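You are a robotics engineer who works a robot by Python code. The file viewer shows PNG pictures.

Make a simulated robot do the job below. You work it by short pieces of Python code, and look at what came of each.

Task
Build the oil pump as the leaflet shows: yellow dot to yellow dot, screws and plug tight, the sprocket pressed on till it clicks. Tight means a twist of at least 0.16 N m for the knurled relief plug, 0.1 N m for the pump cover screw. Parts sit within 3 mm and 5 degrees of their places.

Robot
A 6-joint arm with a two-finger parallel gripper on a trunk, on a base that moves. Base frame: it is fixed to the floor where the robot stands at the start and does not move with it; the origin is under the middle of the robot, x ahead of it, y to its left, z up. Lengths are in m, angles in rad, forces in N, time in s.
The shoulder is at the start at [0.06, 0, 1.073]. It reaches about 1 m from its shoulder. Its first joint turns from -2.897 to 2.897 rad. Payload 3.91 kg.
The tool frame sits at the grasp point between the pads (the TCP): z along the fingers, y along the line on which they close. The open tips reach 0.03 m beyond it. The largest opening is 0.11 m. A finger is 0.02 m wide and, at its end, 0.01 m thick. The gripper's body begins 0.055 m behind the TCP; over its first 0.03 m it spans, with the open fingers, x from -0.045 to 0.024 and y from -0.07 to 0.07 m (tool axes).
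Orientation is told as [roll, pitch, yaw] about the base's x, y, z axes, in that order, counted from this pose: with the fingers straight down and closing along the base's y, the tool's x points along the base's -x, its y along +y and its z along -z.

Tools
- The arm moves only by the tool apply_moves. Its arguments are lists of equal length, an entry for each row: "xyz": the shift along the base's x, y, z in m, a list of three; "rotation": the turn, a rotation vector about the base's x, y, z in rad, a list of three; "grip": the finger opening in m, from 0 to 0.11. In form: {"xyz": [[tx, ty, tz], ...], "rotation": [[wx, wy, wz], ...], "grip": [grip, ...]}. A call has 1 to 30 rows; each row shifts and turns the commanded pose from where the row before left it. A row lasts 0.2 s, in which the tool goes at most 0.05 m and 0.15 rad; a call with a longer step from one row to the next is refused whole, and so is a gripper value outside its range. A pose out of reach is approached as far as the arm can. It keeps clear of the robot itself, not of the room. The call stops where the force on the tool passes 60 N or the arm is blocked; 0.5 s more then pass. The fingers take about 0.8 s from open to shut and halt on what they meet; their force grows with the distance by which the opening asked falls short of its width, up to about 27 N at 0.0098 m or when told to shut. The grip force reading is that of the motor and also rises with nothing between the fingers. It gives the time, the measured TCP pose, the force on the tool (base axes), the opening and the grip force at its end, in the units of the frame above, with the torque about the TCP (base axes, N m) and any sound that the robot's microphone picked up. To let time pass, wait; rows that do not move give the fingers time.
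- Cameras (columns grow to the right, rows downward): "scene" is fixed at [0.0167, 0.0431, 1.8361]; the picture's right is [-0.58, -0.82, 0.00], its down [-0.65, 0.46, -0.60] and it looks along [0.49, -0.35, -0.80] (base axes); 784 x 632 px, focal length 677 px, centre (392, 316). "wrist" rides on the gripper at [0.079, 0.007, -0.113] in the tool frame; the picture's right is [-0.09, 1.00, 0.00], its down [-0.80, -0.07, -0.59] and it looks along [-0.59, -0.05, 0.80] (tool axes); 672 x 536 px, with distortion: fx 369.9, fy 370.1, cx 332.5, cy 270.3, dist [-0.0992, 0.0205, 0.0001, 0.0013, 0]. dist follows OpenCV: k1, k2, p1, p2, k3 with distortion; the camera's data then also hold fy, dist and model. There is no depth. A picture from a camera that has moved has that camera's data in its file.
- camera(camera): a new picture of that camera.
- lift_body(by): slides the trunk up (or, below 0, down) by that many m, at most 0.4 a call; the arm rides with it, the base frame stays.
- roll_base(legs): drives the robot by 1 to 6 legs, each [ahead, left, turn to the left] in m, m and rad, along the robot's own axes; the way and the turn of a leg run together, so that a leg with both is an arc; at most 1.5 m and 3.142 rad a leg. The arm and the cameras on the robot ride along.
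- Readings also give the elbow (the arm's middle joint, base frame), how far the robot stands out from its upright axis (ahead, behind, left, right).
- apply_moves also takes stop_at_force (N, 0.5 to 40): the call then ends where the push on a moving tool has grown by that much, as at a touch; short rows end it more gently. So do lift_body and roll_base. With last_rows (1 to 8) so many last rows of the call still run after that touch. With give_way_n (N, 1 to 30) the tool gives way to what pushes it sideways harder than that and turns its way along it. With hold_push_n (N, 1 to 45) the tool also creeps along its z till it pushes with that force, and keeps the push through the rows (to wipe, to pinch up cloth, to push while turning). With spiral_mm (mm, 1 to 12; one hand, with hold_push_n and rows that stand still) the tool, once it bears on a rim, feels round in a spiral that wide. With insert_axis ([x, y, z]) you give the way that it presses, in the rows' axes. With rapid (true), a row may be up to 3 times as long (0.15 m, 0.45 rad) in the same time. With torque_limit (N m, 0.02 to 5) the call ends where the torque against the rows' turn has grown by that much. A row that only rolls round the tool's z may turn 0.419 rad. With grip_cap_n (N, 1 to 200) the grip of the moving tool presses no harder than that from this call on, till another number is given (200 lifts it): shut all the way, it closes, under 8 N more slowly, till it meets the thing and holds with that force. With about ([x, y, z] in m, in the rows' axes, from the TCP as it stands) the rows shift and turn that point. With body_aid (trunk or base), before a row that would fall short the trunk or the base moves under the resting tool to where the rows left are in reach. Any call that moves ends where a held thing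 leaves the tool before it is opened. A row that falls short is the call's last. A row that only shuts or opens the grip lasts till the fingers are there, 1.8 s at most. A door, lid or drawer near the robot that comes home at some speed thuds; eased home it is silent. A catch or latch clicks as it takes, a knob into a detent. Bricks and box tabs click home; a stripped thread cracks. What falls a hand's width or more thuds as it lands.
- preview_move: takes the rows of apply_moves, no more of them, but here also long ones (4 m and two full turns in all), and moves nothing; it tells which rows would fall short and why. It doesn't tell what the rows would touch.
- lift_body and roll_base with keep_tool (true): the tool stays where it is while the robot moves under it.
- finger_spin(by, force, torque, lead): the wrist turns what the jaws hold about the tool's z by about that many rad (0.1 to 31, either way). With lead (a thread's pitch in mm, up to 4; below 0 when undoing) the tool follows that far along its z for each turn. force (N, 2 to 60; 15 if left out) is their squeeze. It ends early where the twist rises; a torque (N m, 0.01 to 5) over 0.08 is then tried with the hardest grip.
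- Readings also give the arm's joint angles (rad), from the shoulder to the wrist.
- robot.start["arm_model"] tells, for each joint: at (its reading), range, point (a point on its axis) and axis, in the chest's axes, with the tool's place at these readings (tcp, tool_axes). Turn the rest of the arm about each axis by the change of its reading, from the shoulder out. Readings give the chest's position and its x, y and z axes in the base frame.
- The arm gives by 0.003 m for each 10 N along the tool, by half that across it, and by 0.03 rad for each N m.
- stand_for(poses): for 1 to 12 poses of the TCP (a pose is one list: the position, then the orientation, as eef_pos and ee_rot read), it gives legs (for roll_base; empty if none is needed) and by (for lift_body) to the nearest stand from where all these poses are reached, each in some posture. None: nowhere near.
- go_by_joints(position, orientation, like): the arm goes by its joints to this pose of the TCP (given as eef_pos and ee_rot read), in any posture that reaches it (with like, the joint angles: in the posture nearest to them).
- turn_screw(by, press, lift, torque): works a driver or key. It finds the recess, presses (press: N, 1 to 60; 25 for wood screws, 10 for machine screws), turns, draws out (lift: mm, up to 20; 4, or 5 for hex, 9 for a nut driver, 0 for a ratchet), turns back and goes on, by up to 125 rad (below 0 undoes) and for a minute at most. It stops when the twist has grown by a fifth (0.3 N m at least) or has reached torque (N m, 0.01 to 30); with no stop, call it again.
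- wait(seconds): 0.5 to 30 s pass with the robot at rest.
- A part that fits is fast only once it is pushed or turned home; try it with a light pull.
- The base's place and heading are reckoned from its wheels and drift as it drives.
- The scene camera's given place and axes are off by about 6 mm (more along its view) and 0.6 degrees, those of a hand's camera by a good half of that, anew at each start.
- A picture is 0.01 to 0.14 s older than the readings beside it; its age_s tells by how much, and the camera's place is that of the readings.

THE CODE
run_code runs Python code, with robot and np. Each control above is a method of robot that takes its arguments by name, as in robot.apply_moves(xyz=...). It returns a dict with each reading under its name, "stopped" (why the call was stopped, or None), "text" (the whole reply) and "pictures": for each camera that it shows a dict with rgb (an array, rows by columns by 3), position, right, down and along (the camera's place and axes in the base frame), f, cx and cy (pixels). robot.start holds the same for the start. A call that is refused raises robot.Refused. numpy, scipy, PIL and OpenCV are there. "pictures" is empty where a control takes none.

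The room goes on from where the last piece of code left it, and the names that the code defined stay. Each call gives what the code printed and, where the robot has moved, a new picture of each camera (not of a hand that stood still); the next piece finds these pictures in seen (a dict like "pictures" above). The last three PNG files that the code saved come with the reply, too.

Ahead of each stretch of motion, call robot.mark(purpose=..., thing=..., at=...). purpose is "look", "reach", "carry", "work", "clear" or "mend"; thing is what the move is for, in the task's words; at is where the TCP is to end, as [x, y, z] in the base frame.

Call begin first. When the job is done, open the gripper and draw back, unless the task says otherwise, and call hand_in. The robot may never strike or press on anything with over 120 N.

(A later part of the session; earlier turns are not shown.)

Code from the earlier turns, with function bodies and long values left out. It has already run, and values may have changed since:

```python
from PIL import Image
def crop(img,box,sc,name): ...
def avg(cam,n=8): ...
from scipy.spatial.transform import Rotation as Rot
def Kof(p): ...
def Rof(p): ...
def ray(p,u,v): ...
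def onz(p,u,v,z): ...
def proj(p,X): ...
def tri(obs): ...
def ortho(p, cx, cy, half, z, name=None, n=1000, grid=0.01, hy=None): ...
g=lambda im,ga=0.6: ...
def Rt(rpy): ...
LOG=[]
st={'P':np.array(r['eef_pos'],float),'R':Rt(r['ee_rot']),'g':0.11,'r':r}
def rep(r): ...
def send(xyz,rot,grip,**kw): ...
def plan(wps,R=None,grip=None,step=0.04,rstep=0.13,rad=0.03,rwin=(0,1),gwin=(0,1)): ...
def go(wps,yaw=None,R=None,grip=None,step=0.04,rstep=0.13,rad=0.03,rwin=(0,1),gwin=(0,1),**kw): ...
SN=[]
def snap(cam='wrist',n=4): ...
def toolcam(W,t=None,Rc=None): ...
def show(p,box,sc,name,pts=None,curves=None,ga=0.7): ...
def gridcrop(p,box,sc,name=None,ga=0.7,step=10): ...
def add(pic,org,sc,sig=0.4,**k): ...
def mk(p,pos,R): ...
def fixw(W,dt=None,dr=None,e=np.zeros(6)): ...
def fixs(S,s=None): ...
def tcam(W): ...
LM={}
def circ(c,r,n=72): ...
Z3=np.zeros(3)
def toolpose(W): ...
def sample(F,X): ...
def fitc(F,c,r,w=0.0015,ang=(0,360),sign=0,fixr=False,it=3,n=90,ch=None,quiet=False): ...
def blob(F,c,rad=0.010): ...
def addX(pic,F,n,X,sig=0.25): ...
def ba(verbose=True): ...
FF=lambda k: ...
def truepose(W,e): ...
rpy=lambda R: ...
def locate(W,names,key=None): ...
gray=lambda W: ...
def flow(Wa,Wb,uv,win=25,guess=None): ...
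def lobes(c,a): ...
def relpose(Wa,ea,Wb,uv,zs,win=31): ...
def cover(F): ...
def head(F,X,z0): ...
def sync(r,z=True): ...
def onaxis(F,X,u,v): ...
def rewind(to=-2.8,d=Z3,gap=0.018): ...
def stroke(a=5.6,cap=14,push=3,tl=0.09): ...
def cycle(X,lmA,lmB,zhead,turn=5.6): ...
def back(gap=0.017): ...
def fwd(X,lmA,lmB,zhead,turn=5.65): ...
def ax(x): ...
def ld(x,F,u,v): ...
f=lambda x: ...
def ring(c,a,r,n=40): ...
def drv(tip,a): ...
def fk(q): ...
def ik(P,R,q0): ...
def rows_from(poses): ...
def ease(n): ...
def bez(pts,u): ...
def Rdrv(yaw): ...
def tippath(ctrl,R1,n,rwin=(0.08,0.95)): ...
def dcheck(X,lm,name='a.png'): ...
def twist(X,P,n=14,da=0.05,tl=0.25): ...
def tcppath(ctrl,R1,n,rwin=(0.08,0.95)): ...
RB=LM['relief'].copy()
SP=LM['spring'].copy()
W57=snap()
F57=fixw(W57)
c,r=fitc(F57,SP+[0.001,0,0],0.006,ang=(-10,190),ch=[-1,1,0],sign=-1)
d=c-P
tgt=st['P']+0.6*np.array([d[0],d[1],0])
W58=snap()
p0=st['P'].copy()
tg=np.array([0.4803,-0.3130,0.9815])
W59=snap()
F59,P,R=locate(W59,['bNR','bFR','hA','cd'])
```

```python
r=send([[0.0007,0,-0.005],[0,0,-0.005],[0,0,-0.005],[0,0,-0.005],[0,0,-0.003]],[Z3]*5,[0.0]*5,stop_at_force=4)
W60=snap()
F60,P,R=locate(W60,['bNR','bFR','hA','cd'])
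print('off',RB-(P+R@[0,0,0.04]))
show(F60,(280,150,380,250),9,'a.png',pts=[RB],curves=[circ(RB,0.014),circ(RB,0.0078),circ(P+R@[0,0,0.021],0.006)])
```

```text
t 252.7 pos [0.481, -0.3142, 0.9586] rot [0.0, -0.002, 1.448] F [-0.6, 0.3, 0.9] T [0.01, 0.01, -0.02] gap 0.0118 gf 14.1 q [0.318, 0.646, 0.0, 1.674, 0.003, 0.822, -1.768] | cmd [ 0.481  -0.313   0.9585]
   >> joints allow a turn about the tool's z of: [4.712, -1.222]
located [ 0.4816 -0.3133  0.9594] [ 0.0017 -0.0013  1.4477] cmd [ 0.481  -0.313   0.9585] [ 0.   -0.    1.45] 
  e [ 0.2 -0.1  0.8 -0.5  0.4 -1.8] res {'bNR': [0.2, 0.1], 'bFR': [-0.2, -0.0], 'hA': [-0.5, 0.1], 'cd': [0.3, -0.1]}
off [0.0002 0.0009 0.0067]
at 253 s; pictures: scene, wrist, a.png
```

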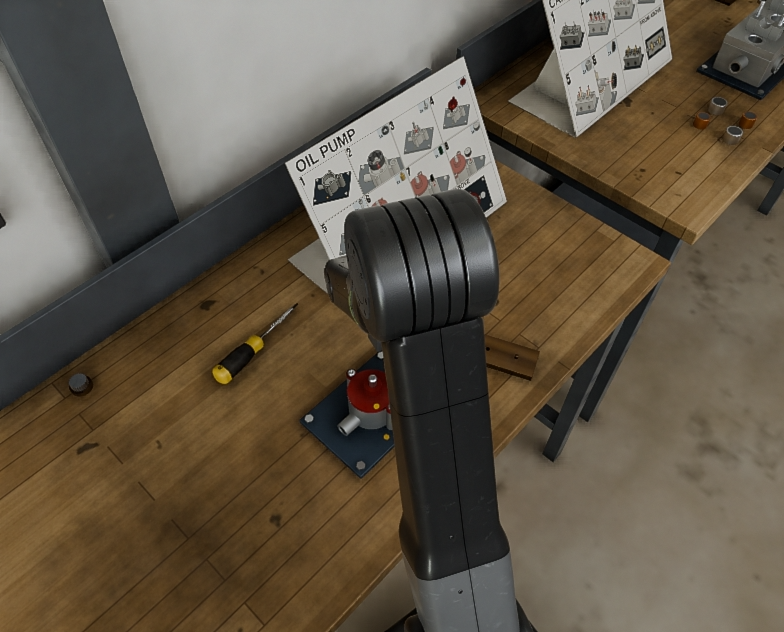

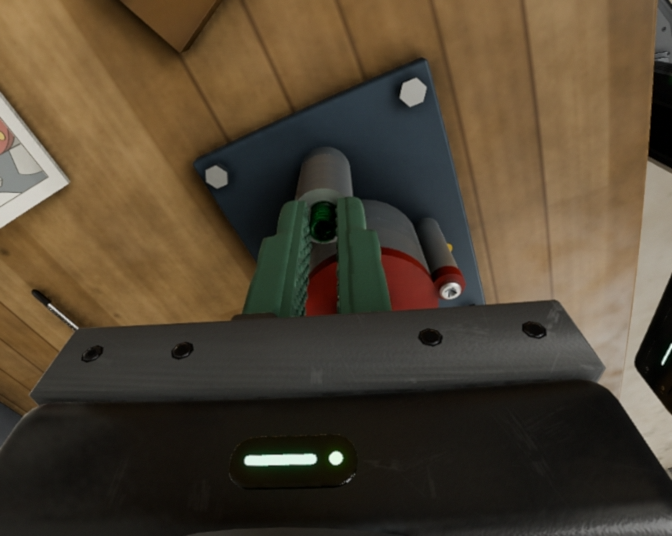

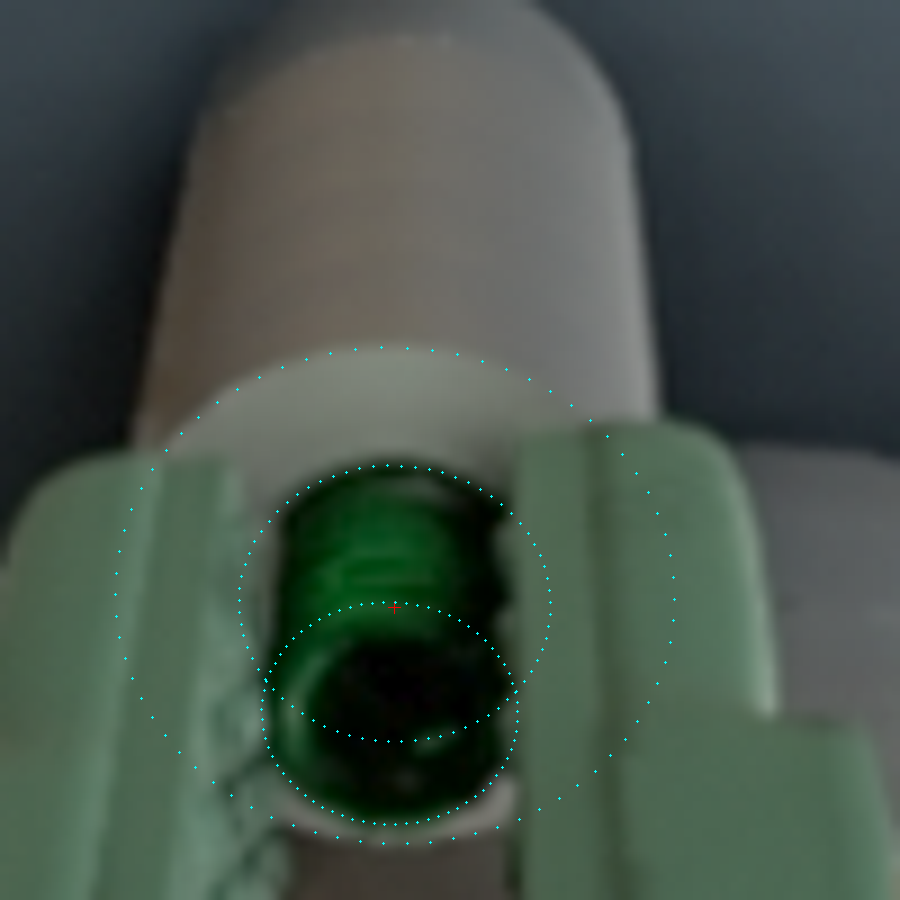

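```python
robot.mark(purpose='clear',thing='relief spring',at=[float(x) for x in st['P']])
send([Z3],[Z3],[0.028],grip_cap_n=200)
W61=snap(n=8)
F61,P,R=locate(W61,['bNR','bFR','hA','cd'])
show(F61,(280,170,370,260),9,'a.png',ga=0.45)
```

```text
t 253.5 pos [0.481, -0.3141, 0.9586] rot [0.0, -0.003, 1.448] F [-0.4, -0.1, -0.3] T [0.0, 0.02, 0.02] gap 0.0277 gf 0.0 q [0.318, 0.646, 0.0, 1.674, 0.003, 0.822, -1.768] | cmd [ 0.481  -0.313   0.9585]
   >> mean force: [0.04, 0.03, -0.03]
   >> joints allow a turn about the tool's z of: [4.712, -1.222]
located [ 0.4813 -0.313   0.9592] [ 0.0019 -0.0017  1.4477] cmd [ 0.481  -0.313   0.9585] [ 0.   -0.    1.45] 
  e [-0.1  0.1  0.5 -0.8  0.2 -1.7] res {'bNR': [0.3, 0.1], 'bFR': [-0.2, -0.0], 'hA': [-0.3, 0.2], 'cd': [0.2, -0.3]}
at 254 s; pictures: scene, wrist, a.png
```

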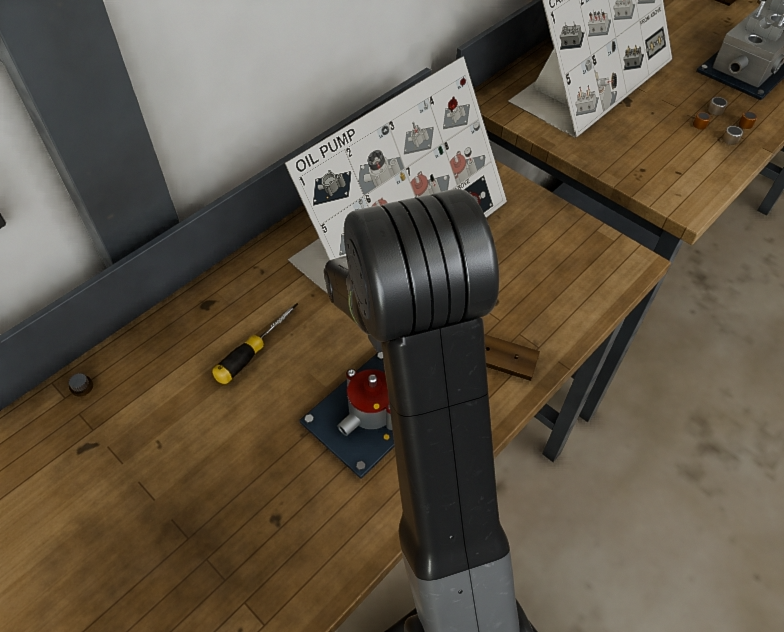

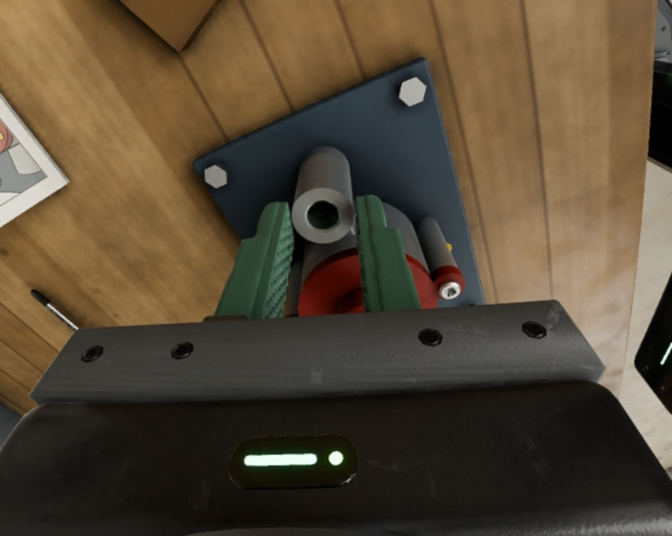

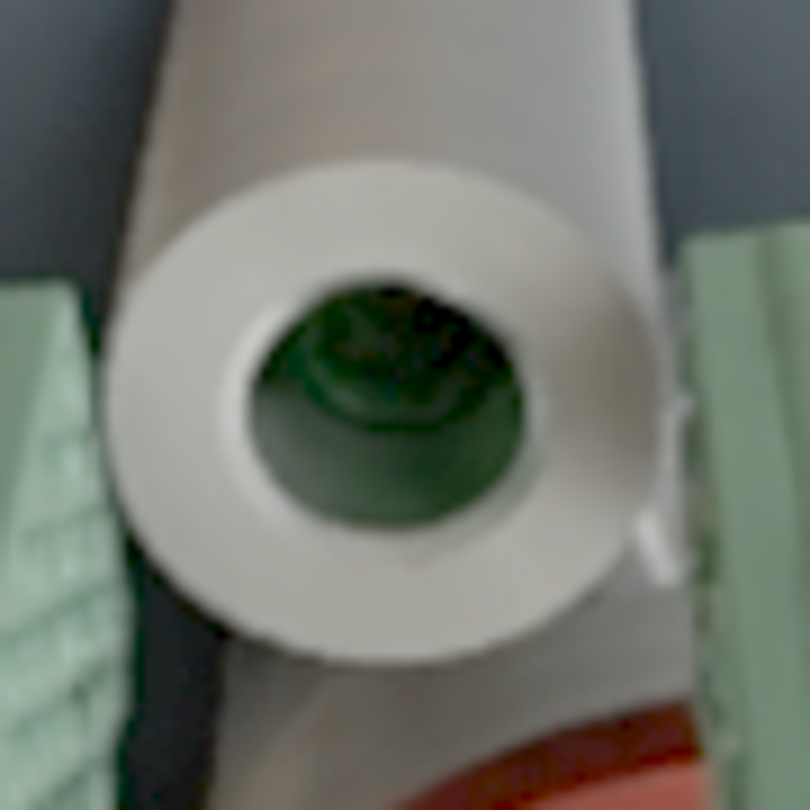

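```python
for z in (0.914,0.916,0.918):
    print(z,proj(F61,[RB[0]+0.0007,RB[1]+0.006,z]))
S=fixs(snap('scene',8))
show(S,(0,280,240,440),4,'a.png',pts=[LM['plug']])
a=onz(S,0,409,0.8605); b=onz(S,290,246,0.8605); print(a,b)
u=(b-a)/np.linalg.norm(b-a); n=np.array([-u[1],u[0],0]); print(u,n,(a-LM['plug'])@n, np.arctan2(n[1],n[0]))
o,d=ray(S,0,352); t=((a-o)@n)/(d@n); print('wall top',o+t*d)
show(S,(50,355,110,415),14,'b.png',pts=[LM['plug']],curves=[circ(LM['plug'],0.014)])
PG=np.array([0.782,0.1115,0.8857])
w=Rot.from_matrix(Rt([0,0,0.6])@st['R'].T).as_rotvec()
print(robot.preview_move(xyz=[[0,0,0.05],[float(x) for x in (PG+[0,0,0.06]-st['P']-[0,0,0.05])],[0,0,-0.04]],rotation=[[0,0,0],[float(x) for x in w],[0,0,0]],grip=[0.04]*3)['text'])
```

```text
0.914 [[324.8503 216.2114]]
0.916 [[324.7828 218.1937]]
0.918 [[324.714  220.2131]]
[0.8235 0.2356 0.8605] [ 0.8616 -0.3303  0.8605]
[ 0.0671 -0.9977 -0.    ] [0.9977 0.0671 0.    ] 0.04970977105545319 0.06716558245083226
wall top [0.8271 0.1826 0.9766]
every row is in reach
at 254 s; pictures: scene, wrist, a.png, b.png
```

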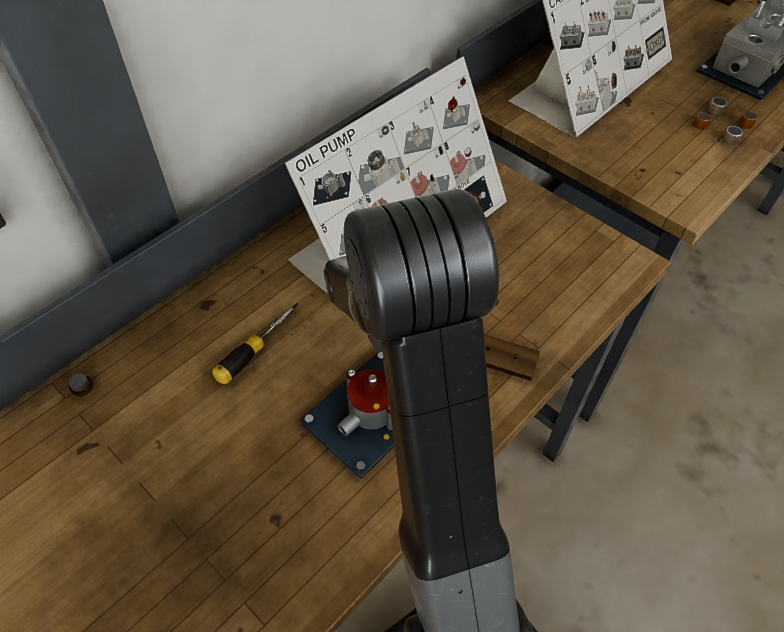

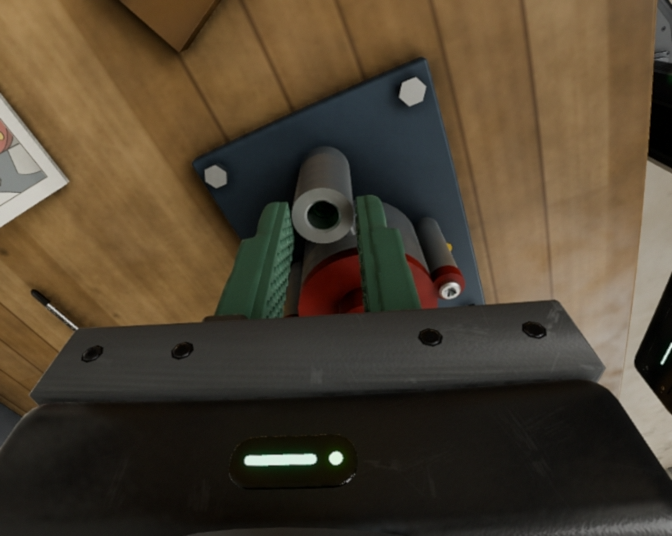

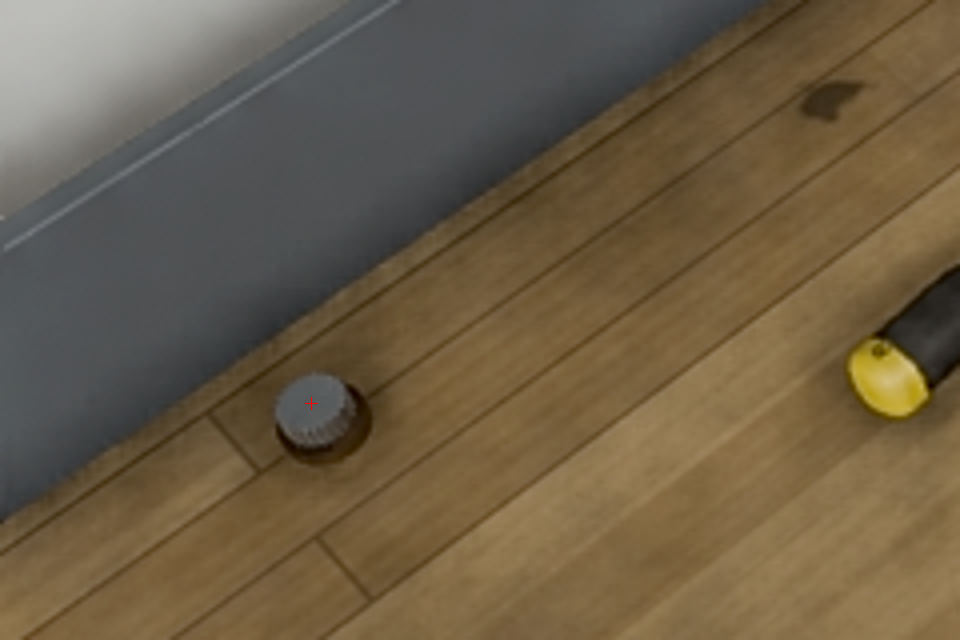

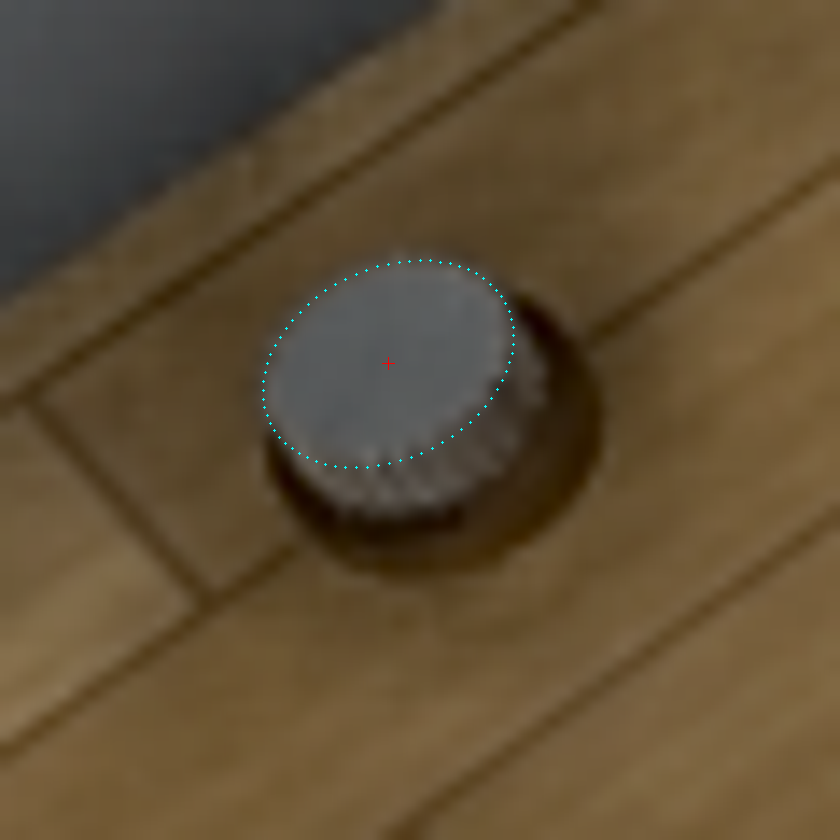

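```python
for i,L in enumerate(LOG):
    if L['pos'][0]>0.74: print(i,L['pos'],L['rot'],'wall dist %.4f'%((a-np.array(L['pos']))@n))
print([ (i,np.round(w['epos'],3).tolist(),np.round(w['erot'],2).tolist()) for i,w in enumerate(SN) if w['epos'][0]>0.58])
o,d=ray(S,1,342); t=((a-o)@n)/(d@n); print('wall top',o+t*d)
o,d=ray(S,99,280.5); t=((a-o)@n)/(d@n); print('wall top',o+t*d)
for uv in [(0,410),(50,380.3),(100,351.5),(150,310),(190,281)]: 
    X=onz(S,*uv,0.8605); print(uv,X,(X-PG)@n)
ortho(S,0.80,0.11,0.07,0.8605,'a.png')
```

```text
1 [0.8054, -0.1532, 0.9554] [-0.003, 0.004, -0.002] wall dist 0.0441
2 [0.7958, -0.1661, 0.8999] [-0.003, 0.006, -0.003] wall dist 0.0546
3 [0.7966, -0.1636, 0.9004] [-0.005, 0.001, -0.001] wall dist 0.0536
[(3, [0.805, -0.153, 0.955], [-0.0, 0.0, -0.0]), (4, [0.796, -0.166, 0.9], [-0.0, 0.01, -0.0]), (5, [0.797, -0.164, 0.9], [-0.0, 0.0, -0.0]), (18, [0.62, 0.073, 0.906], [0.0, 0.0, 0.3]), (19, [0.619, 0.078, 0.898], [-0.0, 0.0, 0.3]), (57, [0.665, -0.092, 0.924], [-0.01, 1.12, 1.89]), (58, [0.667, -0.099, 0.888], [-0.0, 1.12, 1.9]), (59, [0.667, -0.099, 0.887], [-0.0, 1.12, 1.9]), (68, [0.666, -0.099, 0.895], [-0.01, 1.12, 1.89]), (69, [0.669, -0.097, 0.886], [0.01, 1.13, 1.91])]
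wall top [0.8277 0.1729 0.9944]
wall top [0.8387 0.0095 1.0142]
(0, 410) [0.8216 0.2361 0.8605] 0.04791417958255103
(50, 380.3) [0.8303 0.1514 0.8605] 0.05084469602307777
(100, 351.5) [0.8377 0.062  0.8605] 0.0522232441498633
(150, 310) [ 0.8721 -0.0448  0.8605] 0.07938941202254943
(190, 281) [ 0.8927 -0.1333  0.8605] 0.09399493134008981
at 254 s; pictures: a.png
```

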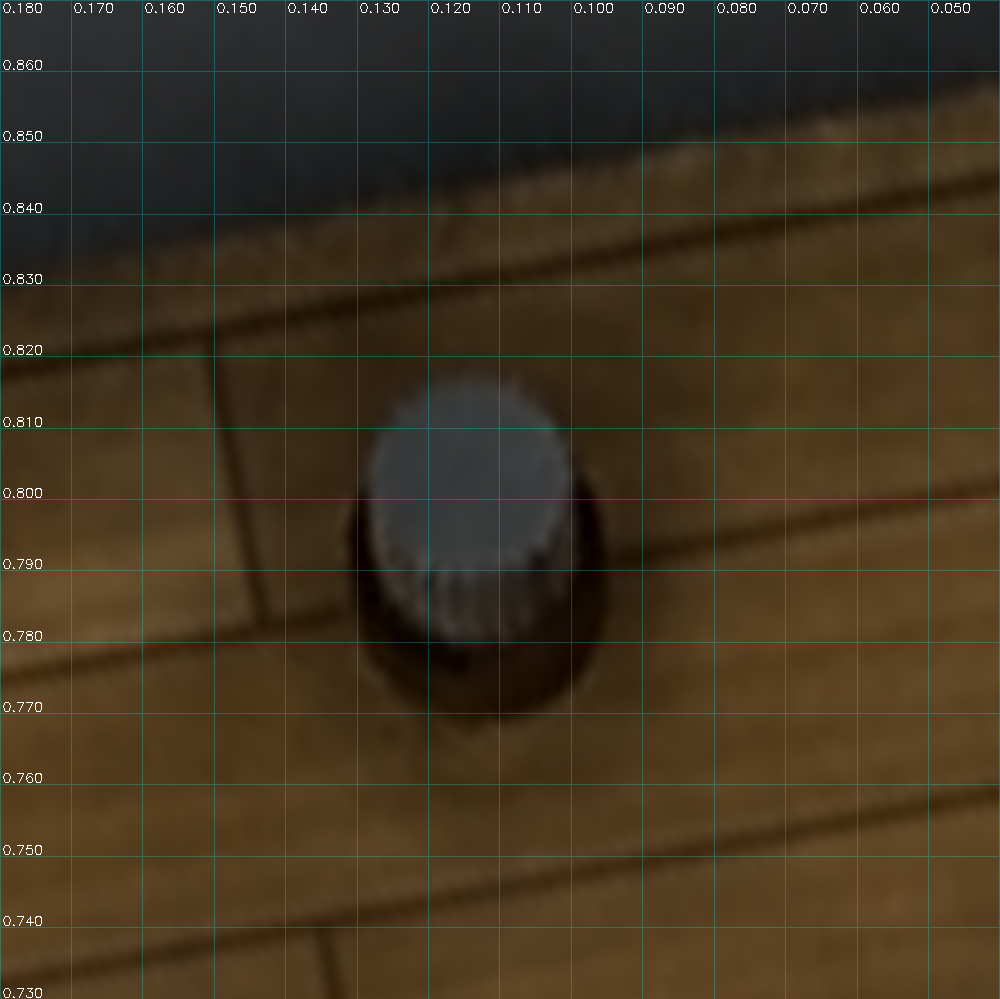

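```python
a=np.array([0.8305,0.18,0.8605]); n=np.array([0.981,0.193,0])
for uv in [(1,342),(99,280.5)]:
    o,d=ray(S,*uv); t=((a-o)@n)/(d@n); print('wall top',o+t*d)
print(robot.start['arm_model'])
P=np.array(st['r']['eef_pos']); sh=np.array([0.075,-0.11,0]); u=(P-sh); u[2]=0; u/=np.linalg.norm(u); v=np.array([-u[1],u[0],0])
am=robot.start['arm_model']
Image.fromarray(g(SN[3]['rgb'],0.7)).save('b.png')
```

```text
wall top [0.8318 0.1736 0.9902]
wall top [0.8642 0.0086 0.9885]
{'at': [1.16379, 0.36652, 0.0, 1.46154, -0.00017, 1.31319, -1.16379], 'range': [[-2.86234, 2.86234], [-1.46608, 2.05949], [0.0, 0.0], [0.03491, 2.6529], [-2.86234, 2.86234], [-2.00713, 2.00713], [-3.00197, 3.00197]], 'point': [[0.0601, 0.0011, -0.1799], [0.0601, 0.0013, 0.0001], [0.0784, -0.041, 0.1206], [0.1026, -0.0968, 0.4196], [0.1417, -0.1875, 0.342], [0.1756, -0.4308, 0.28], [0.1756, -0.4309, 0.21]], 'axis': [[-0.0001, -0.0012, -1.0], [0.9183, 0.3959, -0.0006], [0.0, 0.0, 0.0], [0.9183, 0.3959, -0.0006], [0.3828, -0.8884, -0.2534], [0.9183, 0.3959, -0.0007], [-0.0001, -0.0016, -1.0]], 'slides': [False, False, False, False, False, False, False], 'tcp': [0.1756, -0.4311, 0.075], 'tool_axes': [[-1.0, 0.0, 0.0001], [0.0, 1.0, -0.0016], [-0.0001, -0.0016, -1.0]]}
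at 254 s; pictures: b.png
```

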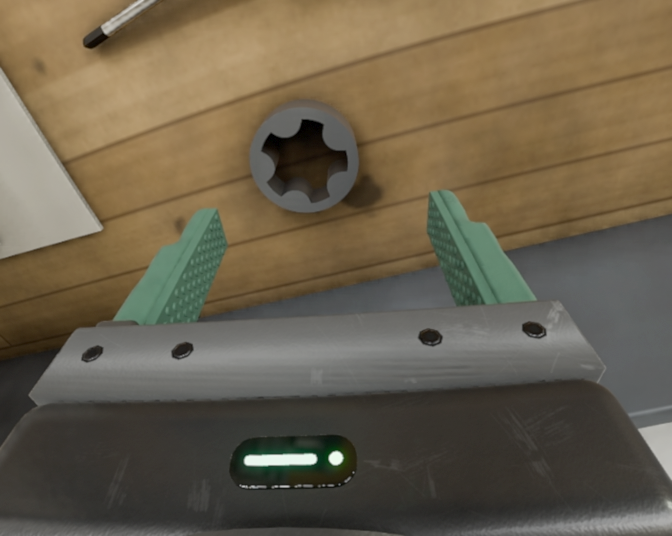

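```python
robot.mark(purpose='reach',thing='knurled relief plug',at=[0.783,0.112,0.906])
p0=st['P'].copy()
go([p0+[0,0,0.055],[0.60,-0.14,1.02],[0.775,0.105,0.985],[0.781,0.1115,0.955],[0.781,0.1115,0.932]],yaw=0.194,grip=0.042,rad=0.03,rwin=(0.08,0.8))
W62=snap(); F62=fixw(W62)
c,r=fitc(F62,PG,0.014,w=0.004)
show(F62,(250,130,410,290),6,'a.png',pts=[PG],curves=[circ(c,r)])
```

```text
t 257.4 pos [0.7809, 0.11, 0.9333] rot [0.0, -0.003, 0.192] F [0.0, 0.0, 0.6] T [-0.02, -0.06, -0.01] gap 0.0416 gf 0.0 q [-0.391, 1.241, 0.0, 0.527, 0.0, 1.37, 0.199] | cmd [0.781  0.1115 0.932 ]
   >> joints allow a turn about the tool's z of: [2.793, -3.142]
  circle [0.7845 0.1128 0.8857] r 0.0136 inl 37 / 90
at 257 s; pictures: scene, wrist, a.png
```

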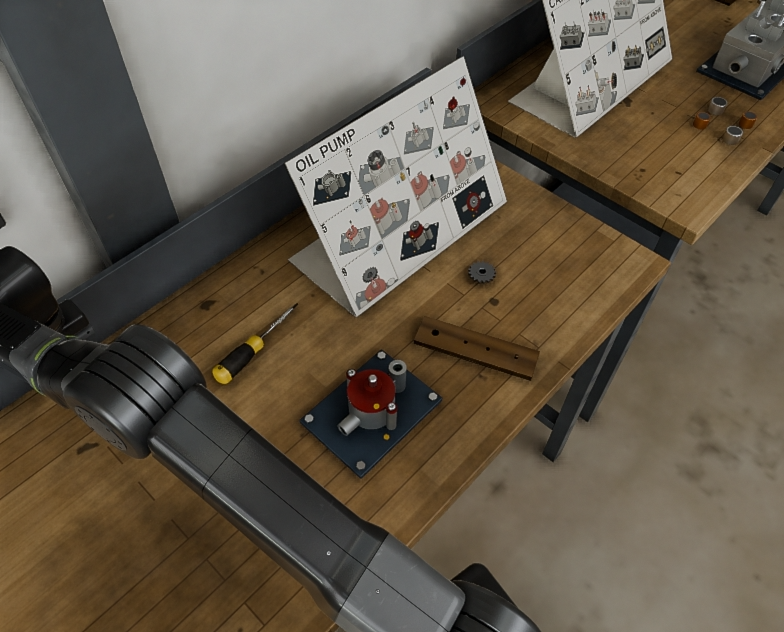

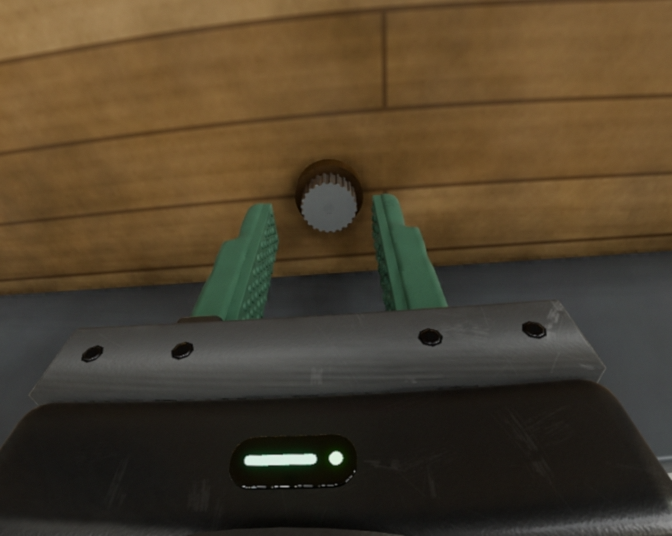

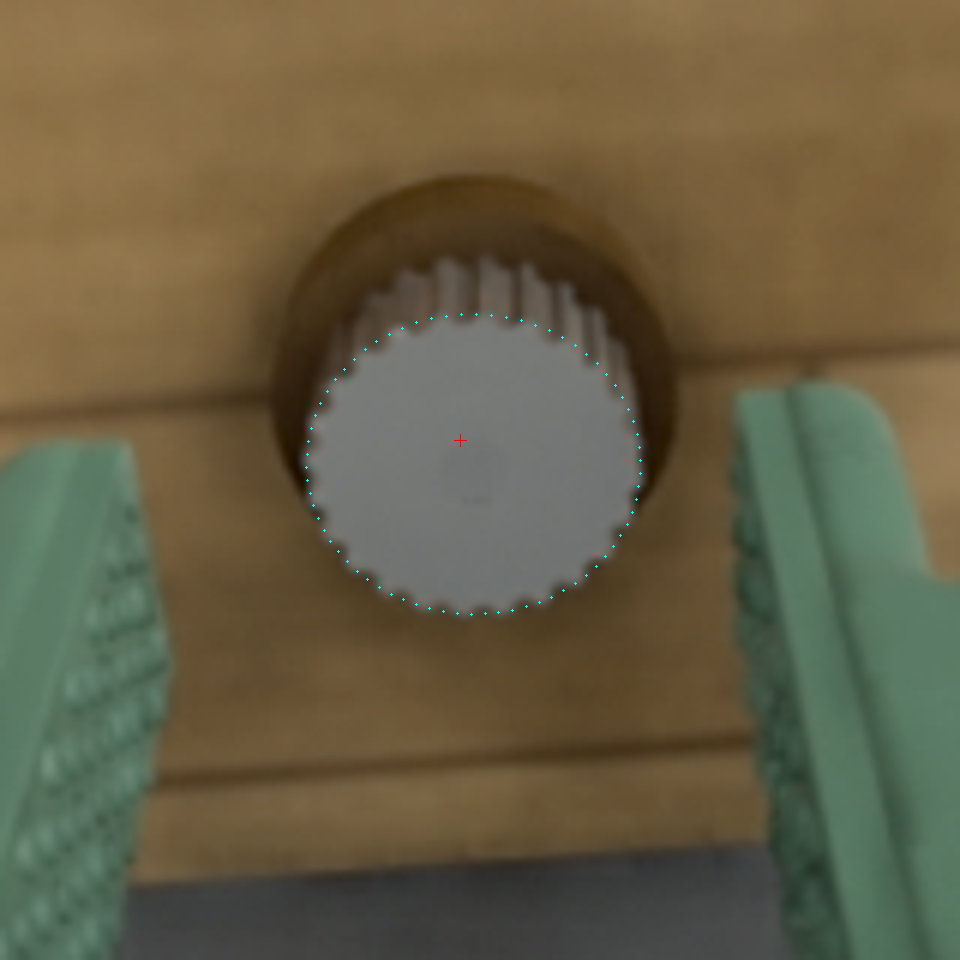

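```python
cb,rb=fitc(F62,[0.7845,0.1128,0.8605],0.018,w=0.003,ang=(115,265),sign=1)
cb2,rb2=fitc(F62,[0.7845,0.1128,0.8605],0.018,w=0.003,ang=(115,265),sign=1,fixr=True)
c,r=fitc(F62,[0.7845,0.1128,0.8857],0.0136,w=0.002,ch=[-1,0,1],sign=-1)
uv=proj(F62,c)[0]
for q in (cb,cb2): H=onaxis(F62,q,*uv)
P,R=toolpose(W62); print(P)
ex=R[:,0]
for q in (cb,cb2):
    onaxis(F62,q+0.0141*ex,250+485/6,130+256/6)
    onaxis(F62,q+0.018*ex,250+485/6,130+222/6)
X,res=tri([(F62,*uv),(S,50+388/14,355+360/14)]); print(X,res)
print('wall',(onz(F62,250+460/6,130+862/6,0.8605)-cb)@n)
show(F62,(285,145,375,245),10,'a.png',curves=[circ(cb,rb)],ga=0.5)
```

```text
circle [0.7865 0.1129 0.8605] r 0.0177 inl 73 / 90
  circle [0.7869 0.113  0.8605] r 0.0180 inl 70 / 90
  circle [0.7848 0.1128 0.8857] r 0.0133 inl 39 / 90
on axis z 0.8824 side [-0.      0.0001]
on axis z 0.8817 side [ 0. -0.]
[0.7808 0.1103 0.9338]
on axis z 0.8700 side [-0.0002  0.0022]
on axis z 0.8724 side [-0.0002  0.0026]
on axis z 0.8690 side [-0.0002  0.0021]
on axis z 0.8713 side [-0.0002  0.0025]
[0.7887 0.1129 0.878 ] [0.0002 0.0002]
wall 0.056720815332902276
at 257 s; pictures: a.png
```

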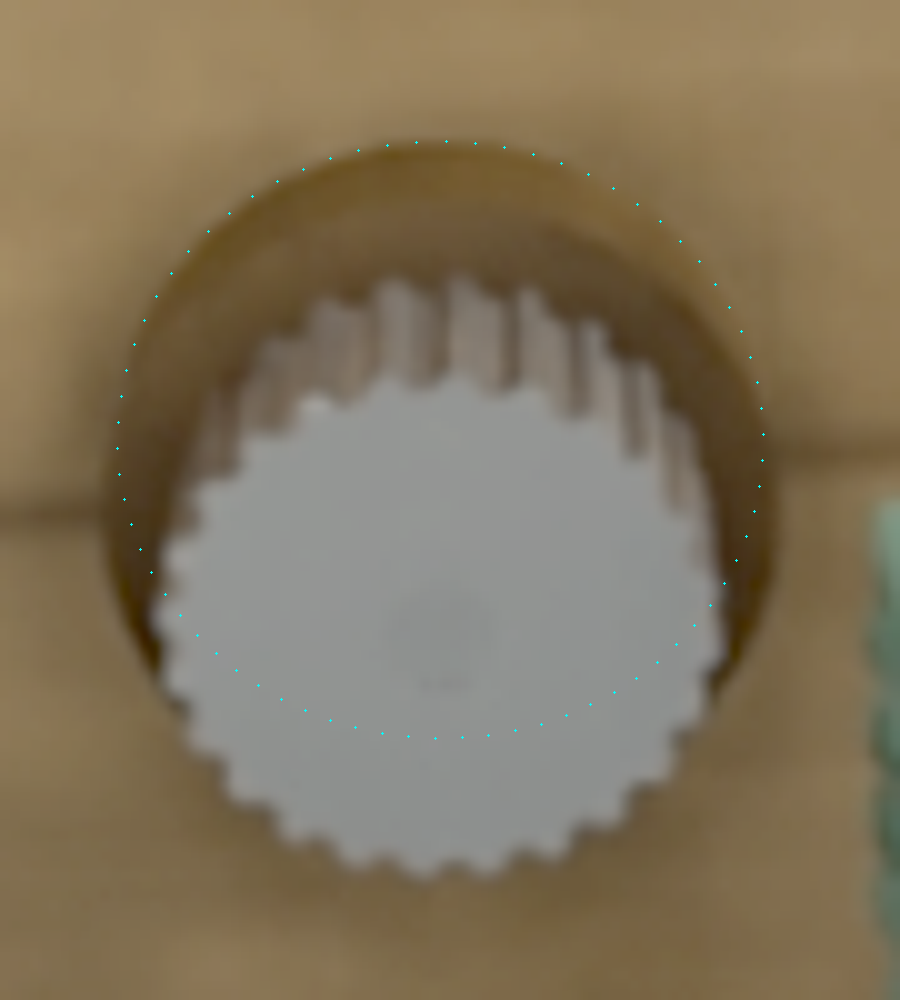

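```python
PG=np.array([0.7867,0.113,0.882])
tgt=np.array([PG[0],PG[1]+0.0004,0.9030])
go([[tgt[0],tgt[1],0.918],tgt],grip=0.038,step=0.012,rad=0.008,stop_at_force=6)
W63=snap(); F63=fixw(W63)
c2,r2=fitc(F63,PG,0.0136,w=0.002,ch=[-1,0,1],sign=-1)
P,R=toolpose(W63); print(P, R.T@(c2-P))
print(tri([(F62,*uv),(F63,*proj(F63,c2)[0])]))
cb,rb=fitc(F63,[0.7867,0.113,0.8605],0.018,w=0.003,ang=(130,250),sign=1,fixr=True); print(R.T@(cb-P)); onaxis(F63,cb,*proj(F63,c2)[0])
show(F63,(250,130,410,290),6,'a.png',pts=[c2,[P[0],P[1],0.882]],curves=[circ(c2,r2),circ(cb,rb)])
```

```text
t 259.7 pos [0.7862, 0.113, 0.9033] rot [-0.007, -0.005, 0.191] F [-0.1, 0.2, -1.2] T [0.02, 0.01, -0.01] gap 0.0386 gf 0.0 q [-0.394, 1.293, 0.0, 0.501, -0.007, 1.34, 0.202] | cmd [0.7867 0.1134 0.903 ]
   >> joints allow a turn about the tool's z of: [2.793, -3.142]
  circle [0.7865 0.1123 0.882 ] r 0.0136 inl 39 / 90
[0.7867 0.1125 0.9035] [ 0.0003 -0.      0.0215]
(array([0.7866, 0.1126, 0.8821]), array([0.0003, 0.0003]))
  circle [0.7868 0.1126 0.8605] r 0.0180 inl 83 / 90
[0.0001 0.0004 0.043 ]
on axis z 0.8815 side [ 0.     -0.0003]
at 260 s; pictures: scene, wrist, a.png
```

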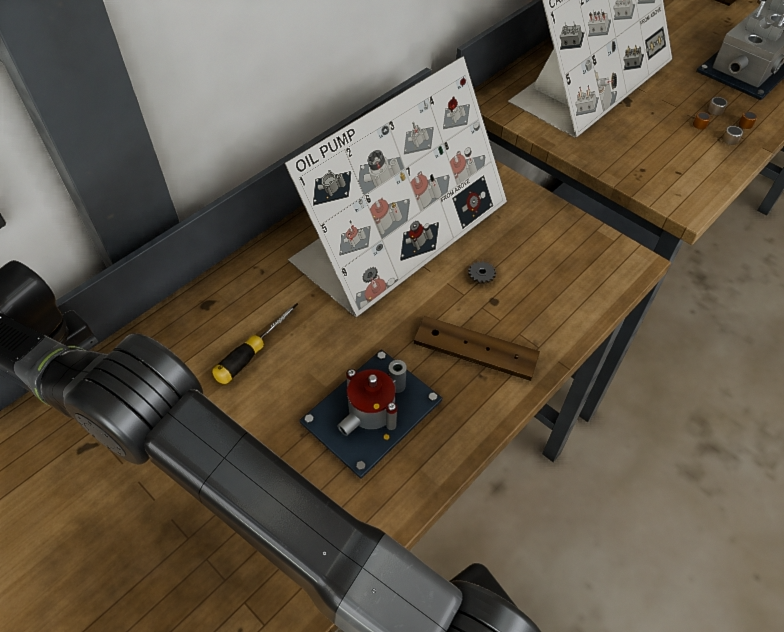

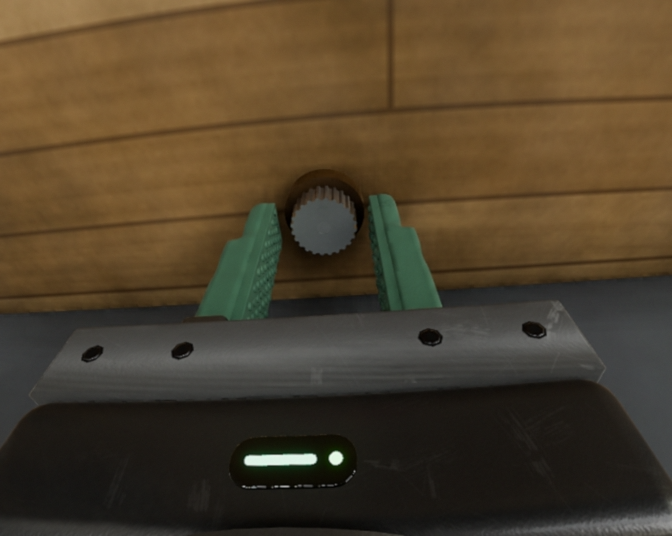

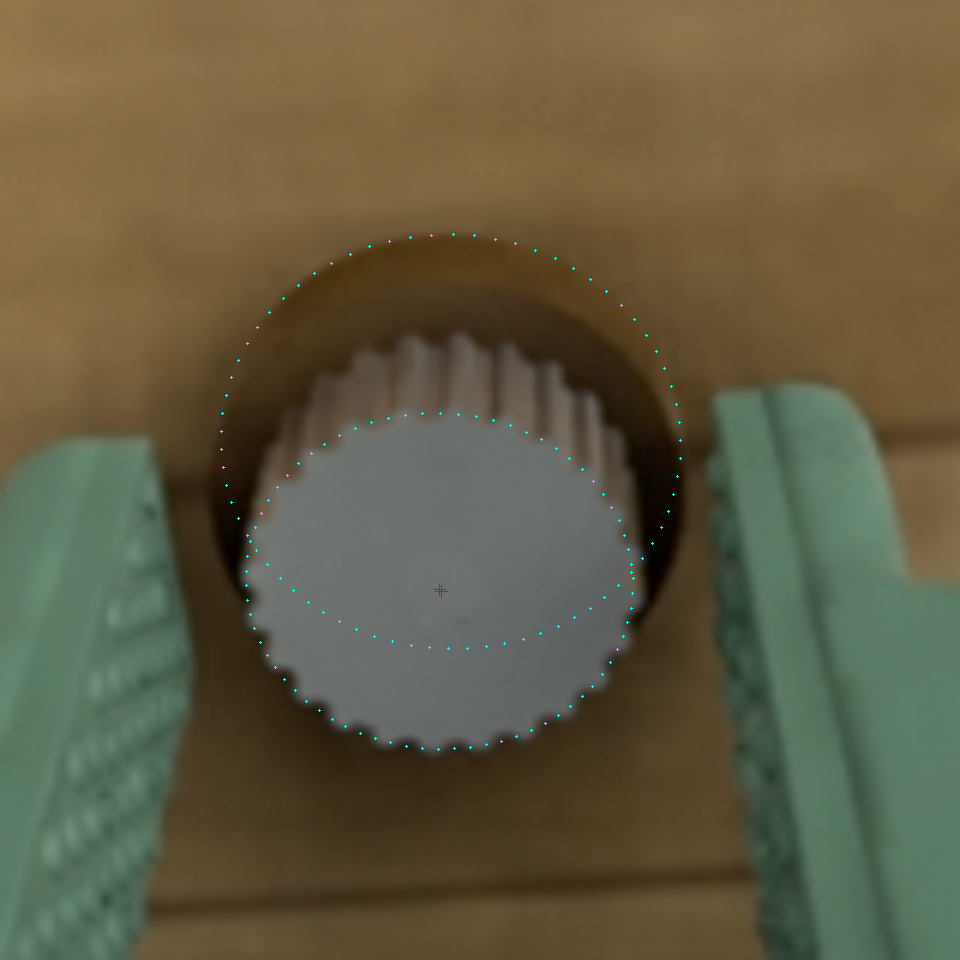

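```python
send([Z3],[Z3],[0.0])
W64=snap()
robot.mark(purpose='carry',thing='knurled relief plug',at=[float(RB[0]),float(RB[1]),0.966])
go([st['P']+[0,0,0.03]],step=0.015)
W65=snap()
for W in (W64,W65): ct,rt=fitc(tcam(W),[0,0,0.0217],0.0136,w=0.002,ch=[-1,0,1],sign=-1)
show(tcam(W65),(250,130,410,290),6,'a.png',pts=[ct],curves=[circ(ct,rt)])
```

```text
t 260.5 pos [0.7861, 0.1117, 0.9051] rot [-0.007, -0.003, 0.191] F [0.3, -1.5, 0.2] T [-0.02, 0.03, -0.02] gap 0.0272 gf 27.1 q [-0.394, 1.295, 0.0, 0.496, -0.009, 1.346, 0.202] | cmd [0.7867 0.1134 0.903 ]
   >> mean force: [-0.19, -0.14, -0.1]
   >> joints allow a turn about the tool's z of: [2.793, -3.142]
t 261.7 pos [0.7869, 0.113, 0.9338] rot [-0.007, -0.003, 0.191] F [0.6, -0.1, -0.4] T [-0.03, -0.02, 0.02] gap 0.0272 gf 26.9 q [-0.394, 1.264, 0.0, 0.48, -0.009, 1.393, 0.202] | cmd [0.7867 0.1134 0.933 ]
   >> joints allow a turn about the tool's z of: [2.793, -3.142]
  circle [0.001  0.0002 0.0217] r 0.0134 inl 23 / 90
  circle [0.0011 0.0001 0.0217] r 0.0132 inl 31 / 90
at 262 s; pictures: scene, wrist, a.png
```

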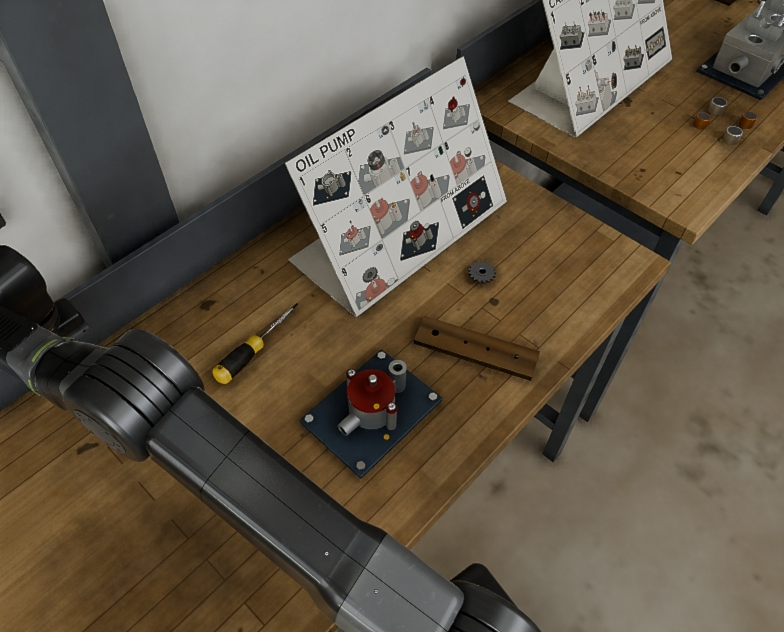

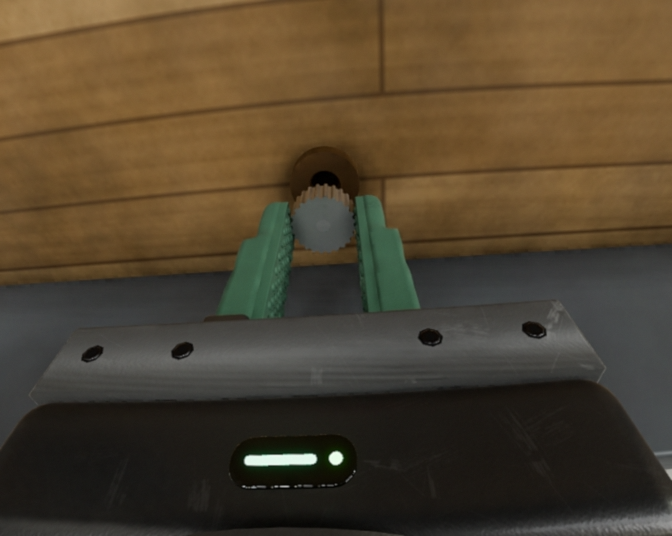

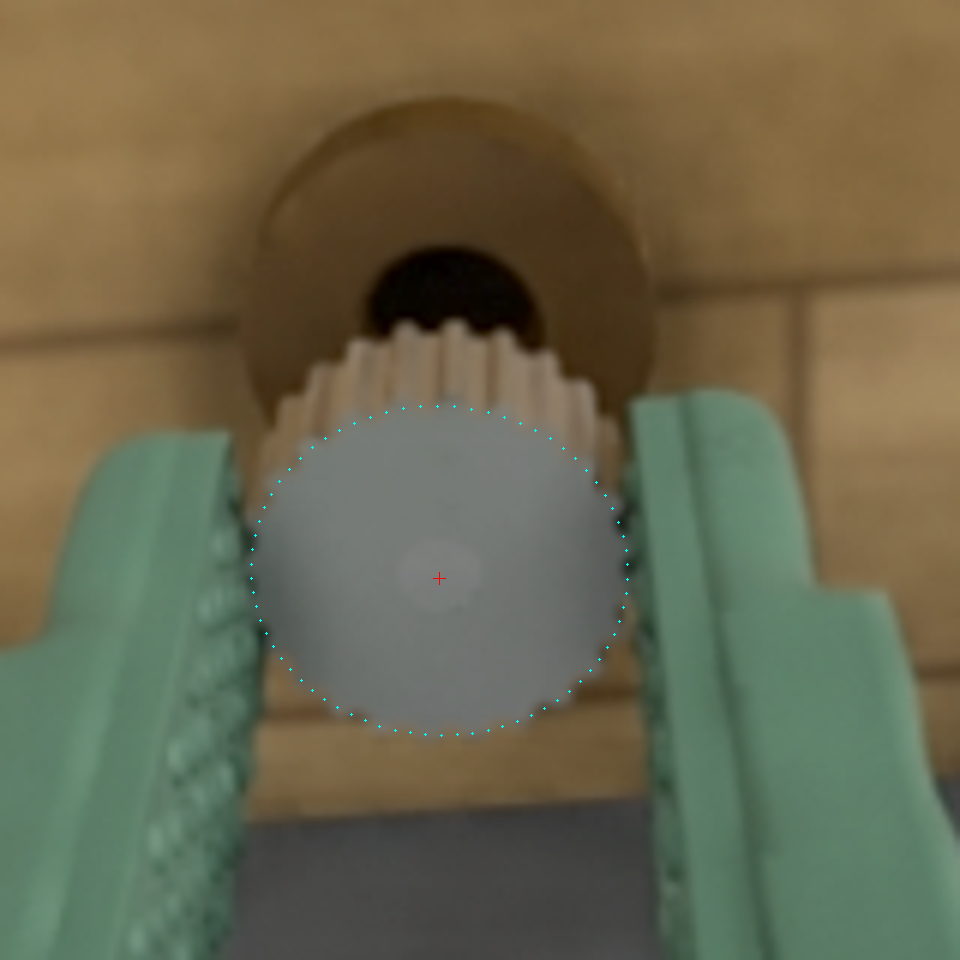

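```python
for W in (W63,W64):
    T=tcam(W); q,_=fitc(T,[0,0,0.043],0.018,w=0.002,ang=(-60,60),sign=1,fixr=True)
    print(W['position'],W['epos'])
p0=st['P'].copy()
tg=np.array([0.4808,-0.3128,0.9745])
go([p0+[-0.012,-0.003,0.035],[0.72,0.06,1.01],[0.54,-0.22,1.025],[tg[0]+0.002,tg[1]+0.002,1.015],tg],yaw=2.56,rad=0.03,rwin=(0.16,0.92),rstep=0.145)
W66=snap()
Image.fromarray(show(fixw(W66),(0,0,672,400),1.5,None,pts=[LM[k] for k in ['bNR','bFR','bNL','bFL','hA','hB','cd','dot','relief']])).save('a.png')
```

```text
circle [0.0001 0.0003 0.043 ] r 0.0180 inl 83 / 90
[0.7073 0.1044 1.0159] [0.7862 0.113  0.9033]
  circle [0.0008 0.0001 0.043 ] r 0.0180 inl 83 / 90
[0.7084 0.1052 1.0173] [0.7861 0.1117 0.9051]
t 267.3 pos [0.4796, -0.3139, 0.9741] rot [-0.005, -0.002, 2.556] F [0.4, 0.7, -1.0] T [0.01, -0.01, 0.02] gap 0.0272 gf 27.0 q [0.321, 0.618, 0.0, 1.663, 0.007, 0.86, -2.883] | cmd [ 0.4808 -0.3128  0.9745]
   >> joints allow a turn about the tool's z of: [5.76, 0.0]
at 267 s; pictures: scene, wrist, a.png
```

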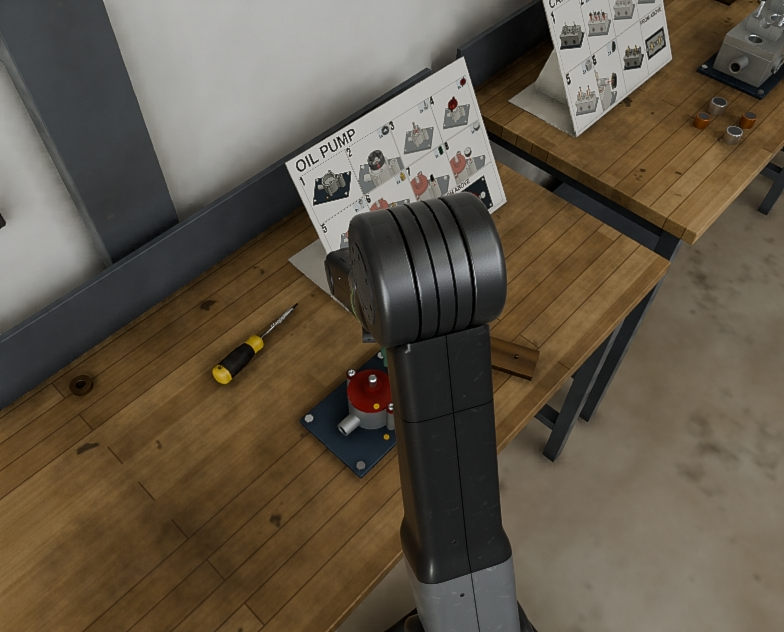

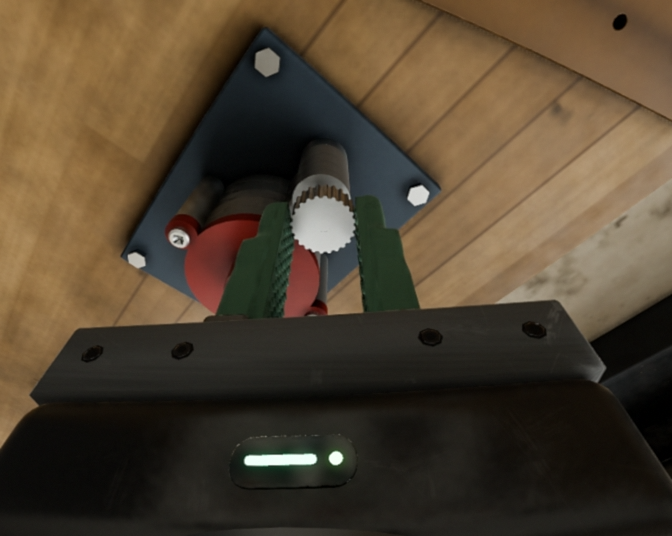

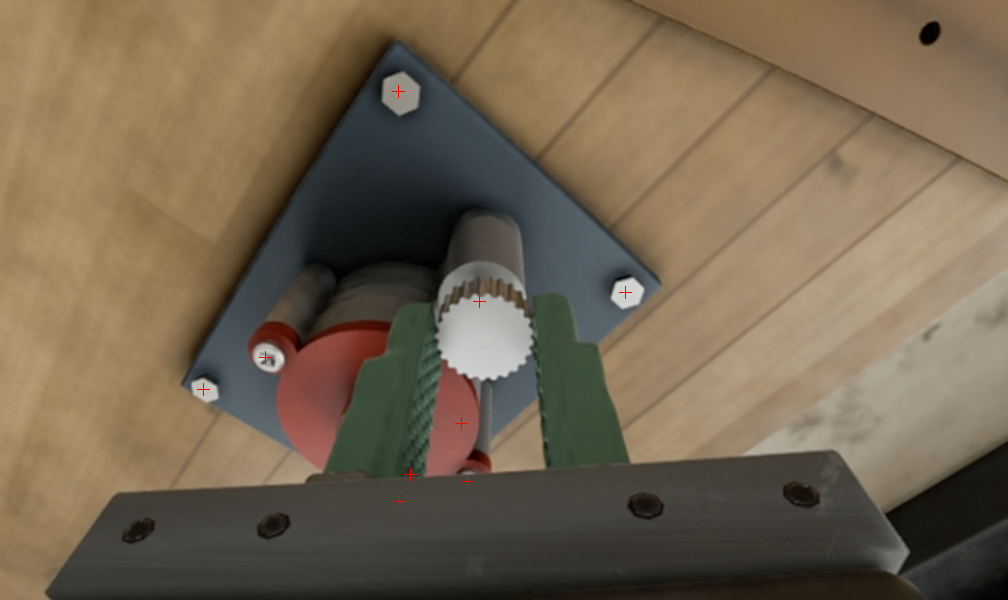

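```python
F66,P,R=locate(W66,['bNR','bFR','bFL','hB'])
cb,rb=fitc(F66,RB,0.014,ang=(-100,30),fixr=True,w=0.001)
ct,rt=fitc(tcam(W66),[0,0,0.0227],0.0136,w=0.002,sign=-1)
bot=P+R@np.array([0.0004,0.0001,0.044]); print('bottom',bot,'off',RB-bot)
show(F66,(270,150,380,260),8,'a.png',pts=[RB],curves=[circ(RB,0.014),circ(P+R@np.array([0.0004,0.0001,0.0347]),0.014)])
```

```text
located [ 0.4809 -0.3137  0.9741] [-0.0021  0.0009  2.5576] cmd [ 0.4808 -0.3128  0.9745] [0.   0.   2.56] 
  e [ 0.8  0.5  0.3 -3.4 -1.7 -0.1] res {'bNR': [-0.1, -0.0], 'bFR': [0.0, -0.2], 'bFL': [0.2, -0.5], 'hB': [-0.1, 0.6]}
  circle [ 0.4818 -0.3122  0.9261] r 0.0140 inl 90 / 90
  circle [ 0.0006 -0.0001  0.0227] r 0.0132 inl 39 / 90
bottom [ 0.4813 -0.3139  0.9301] off [ 0.0005  0.0016 -0.004 ]
at 267 s; pictures: a.png
```

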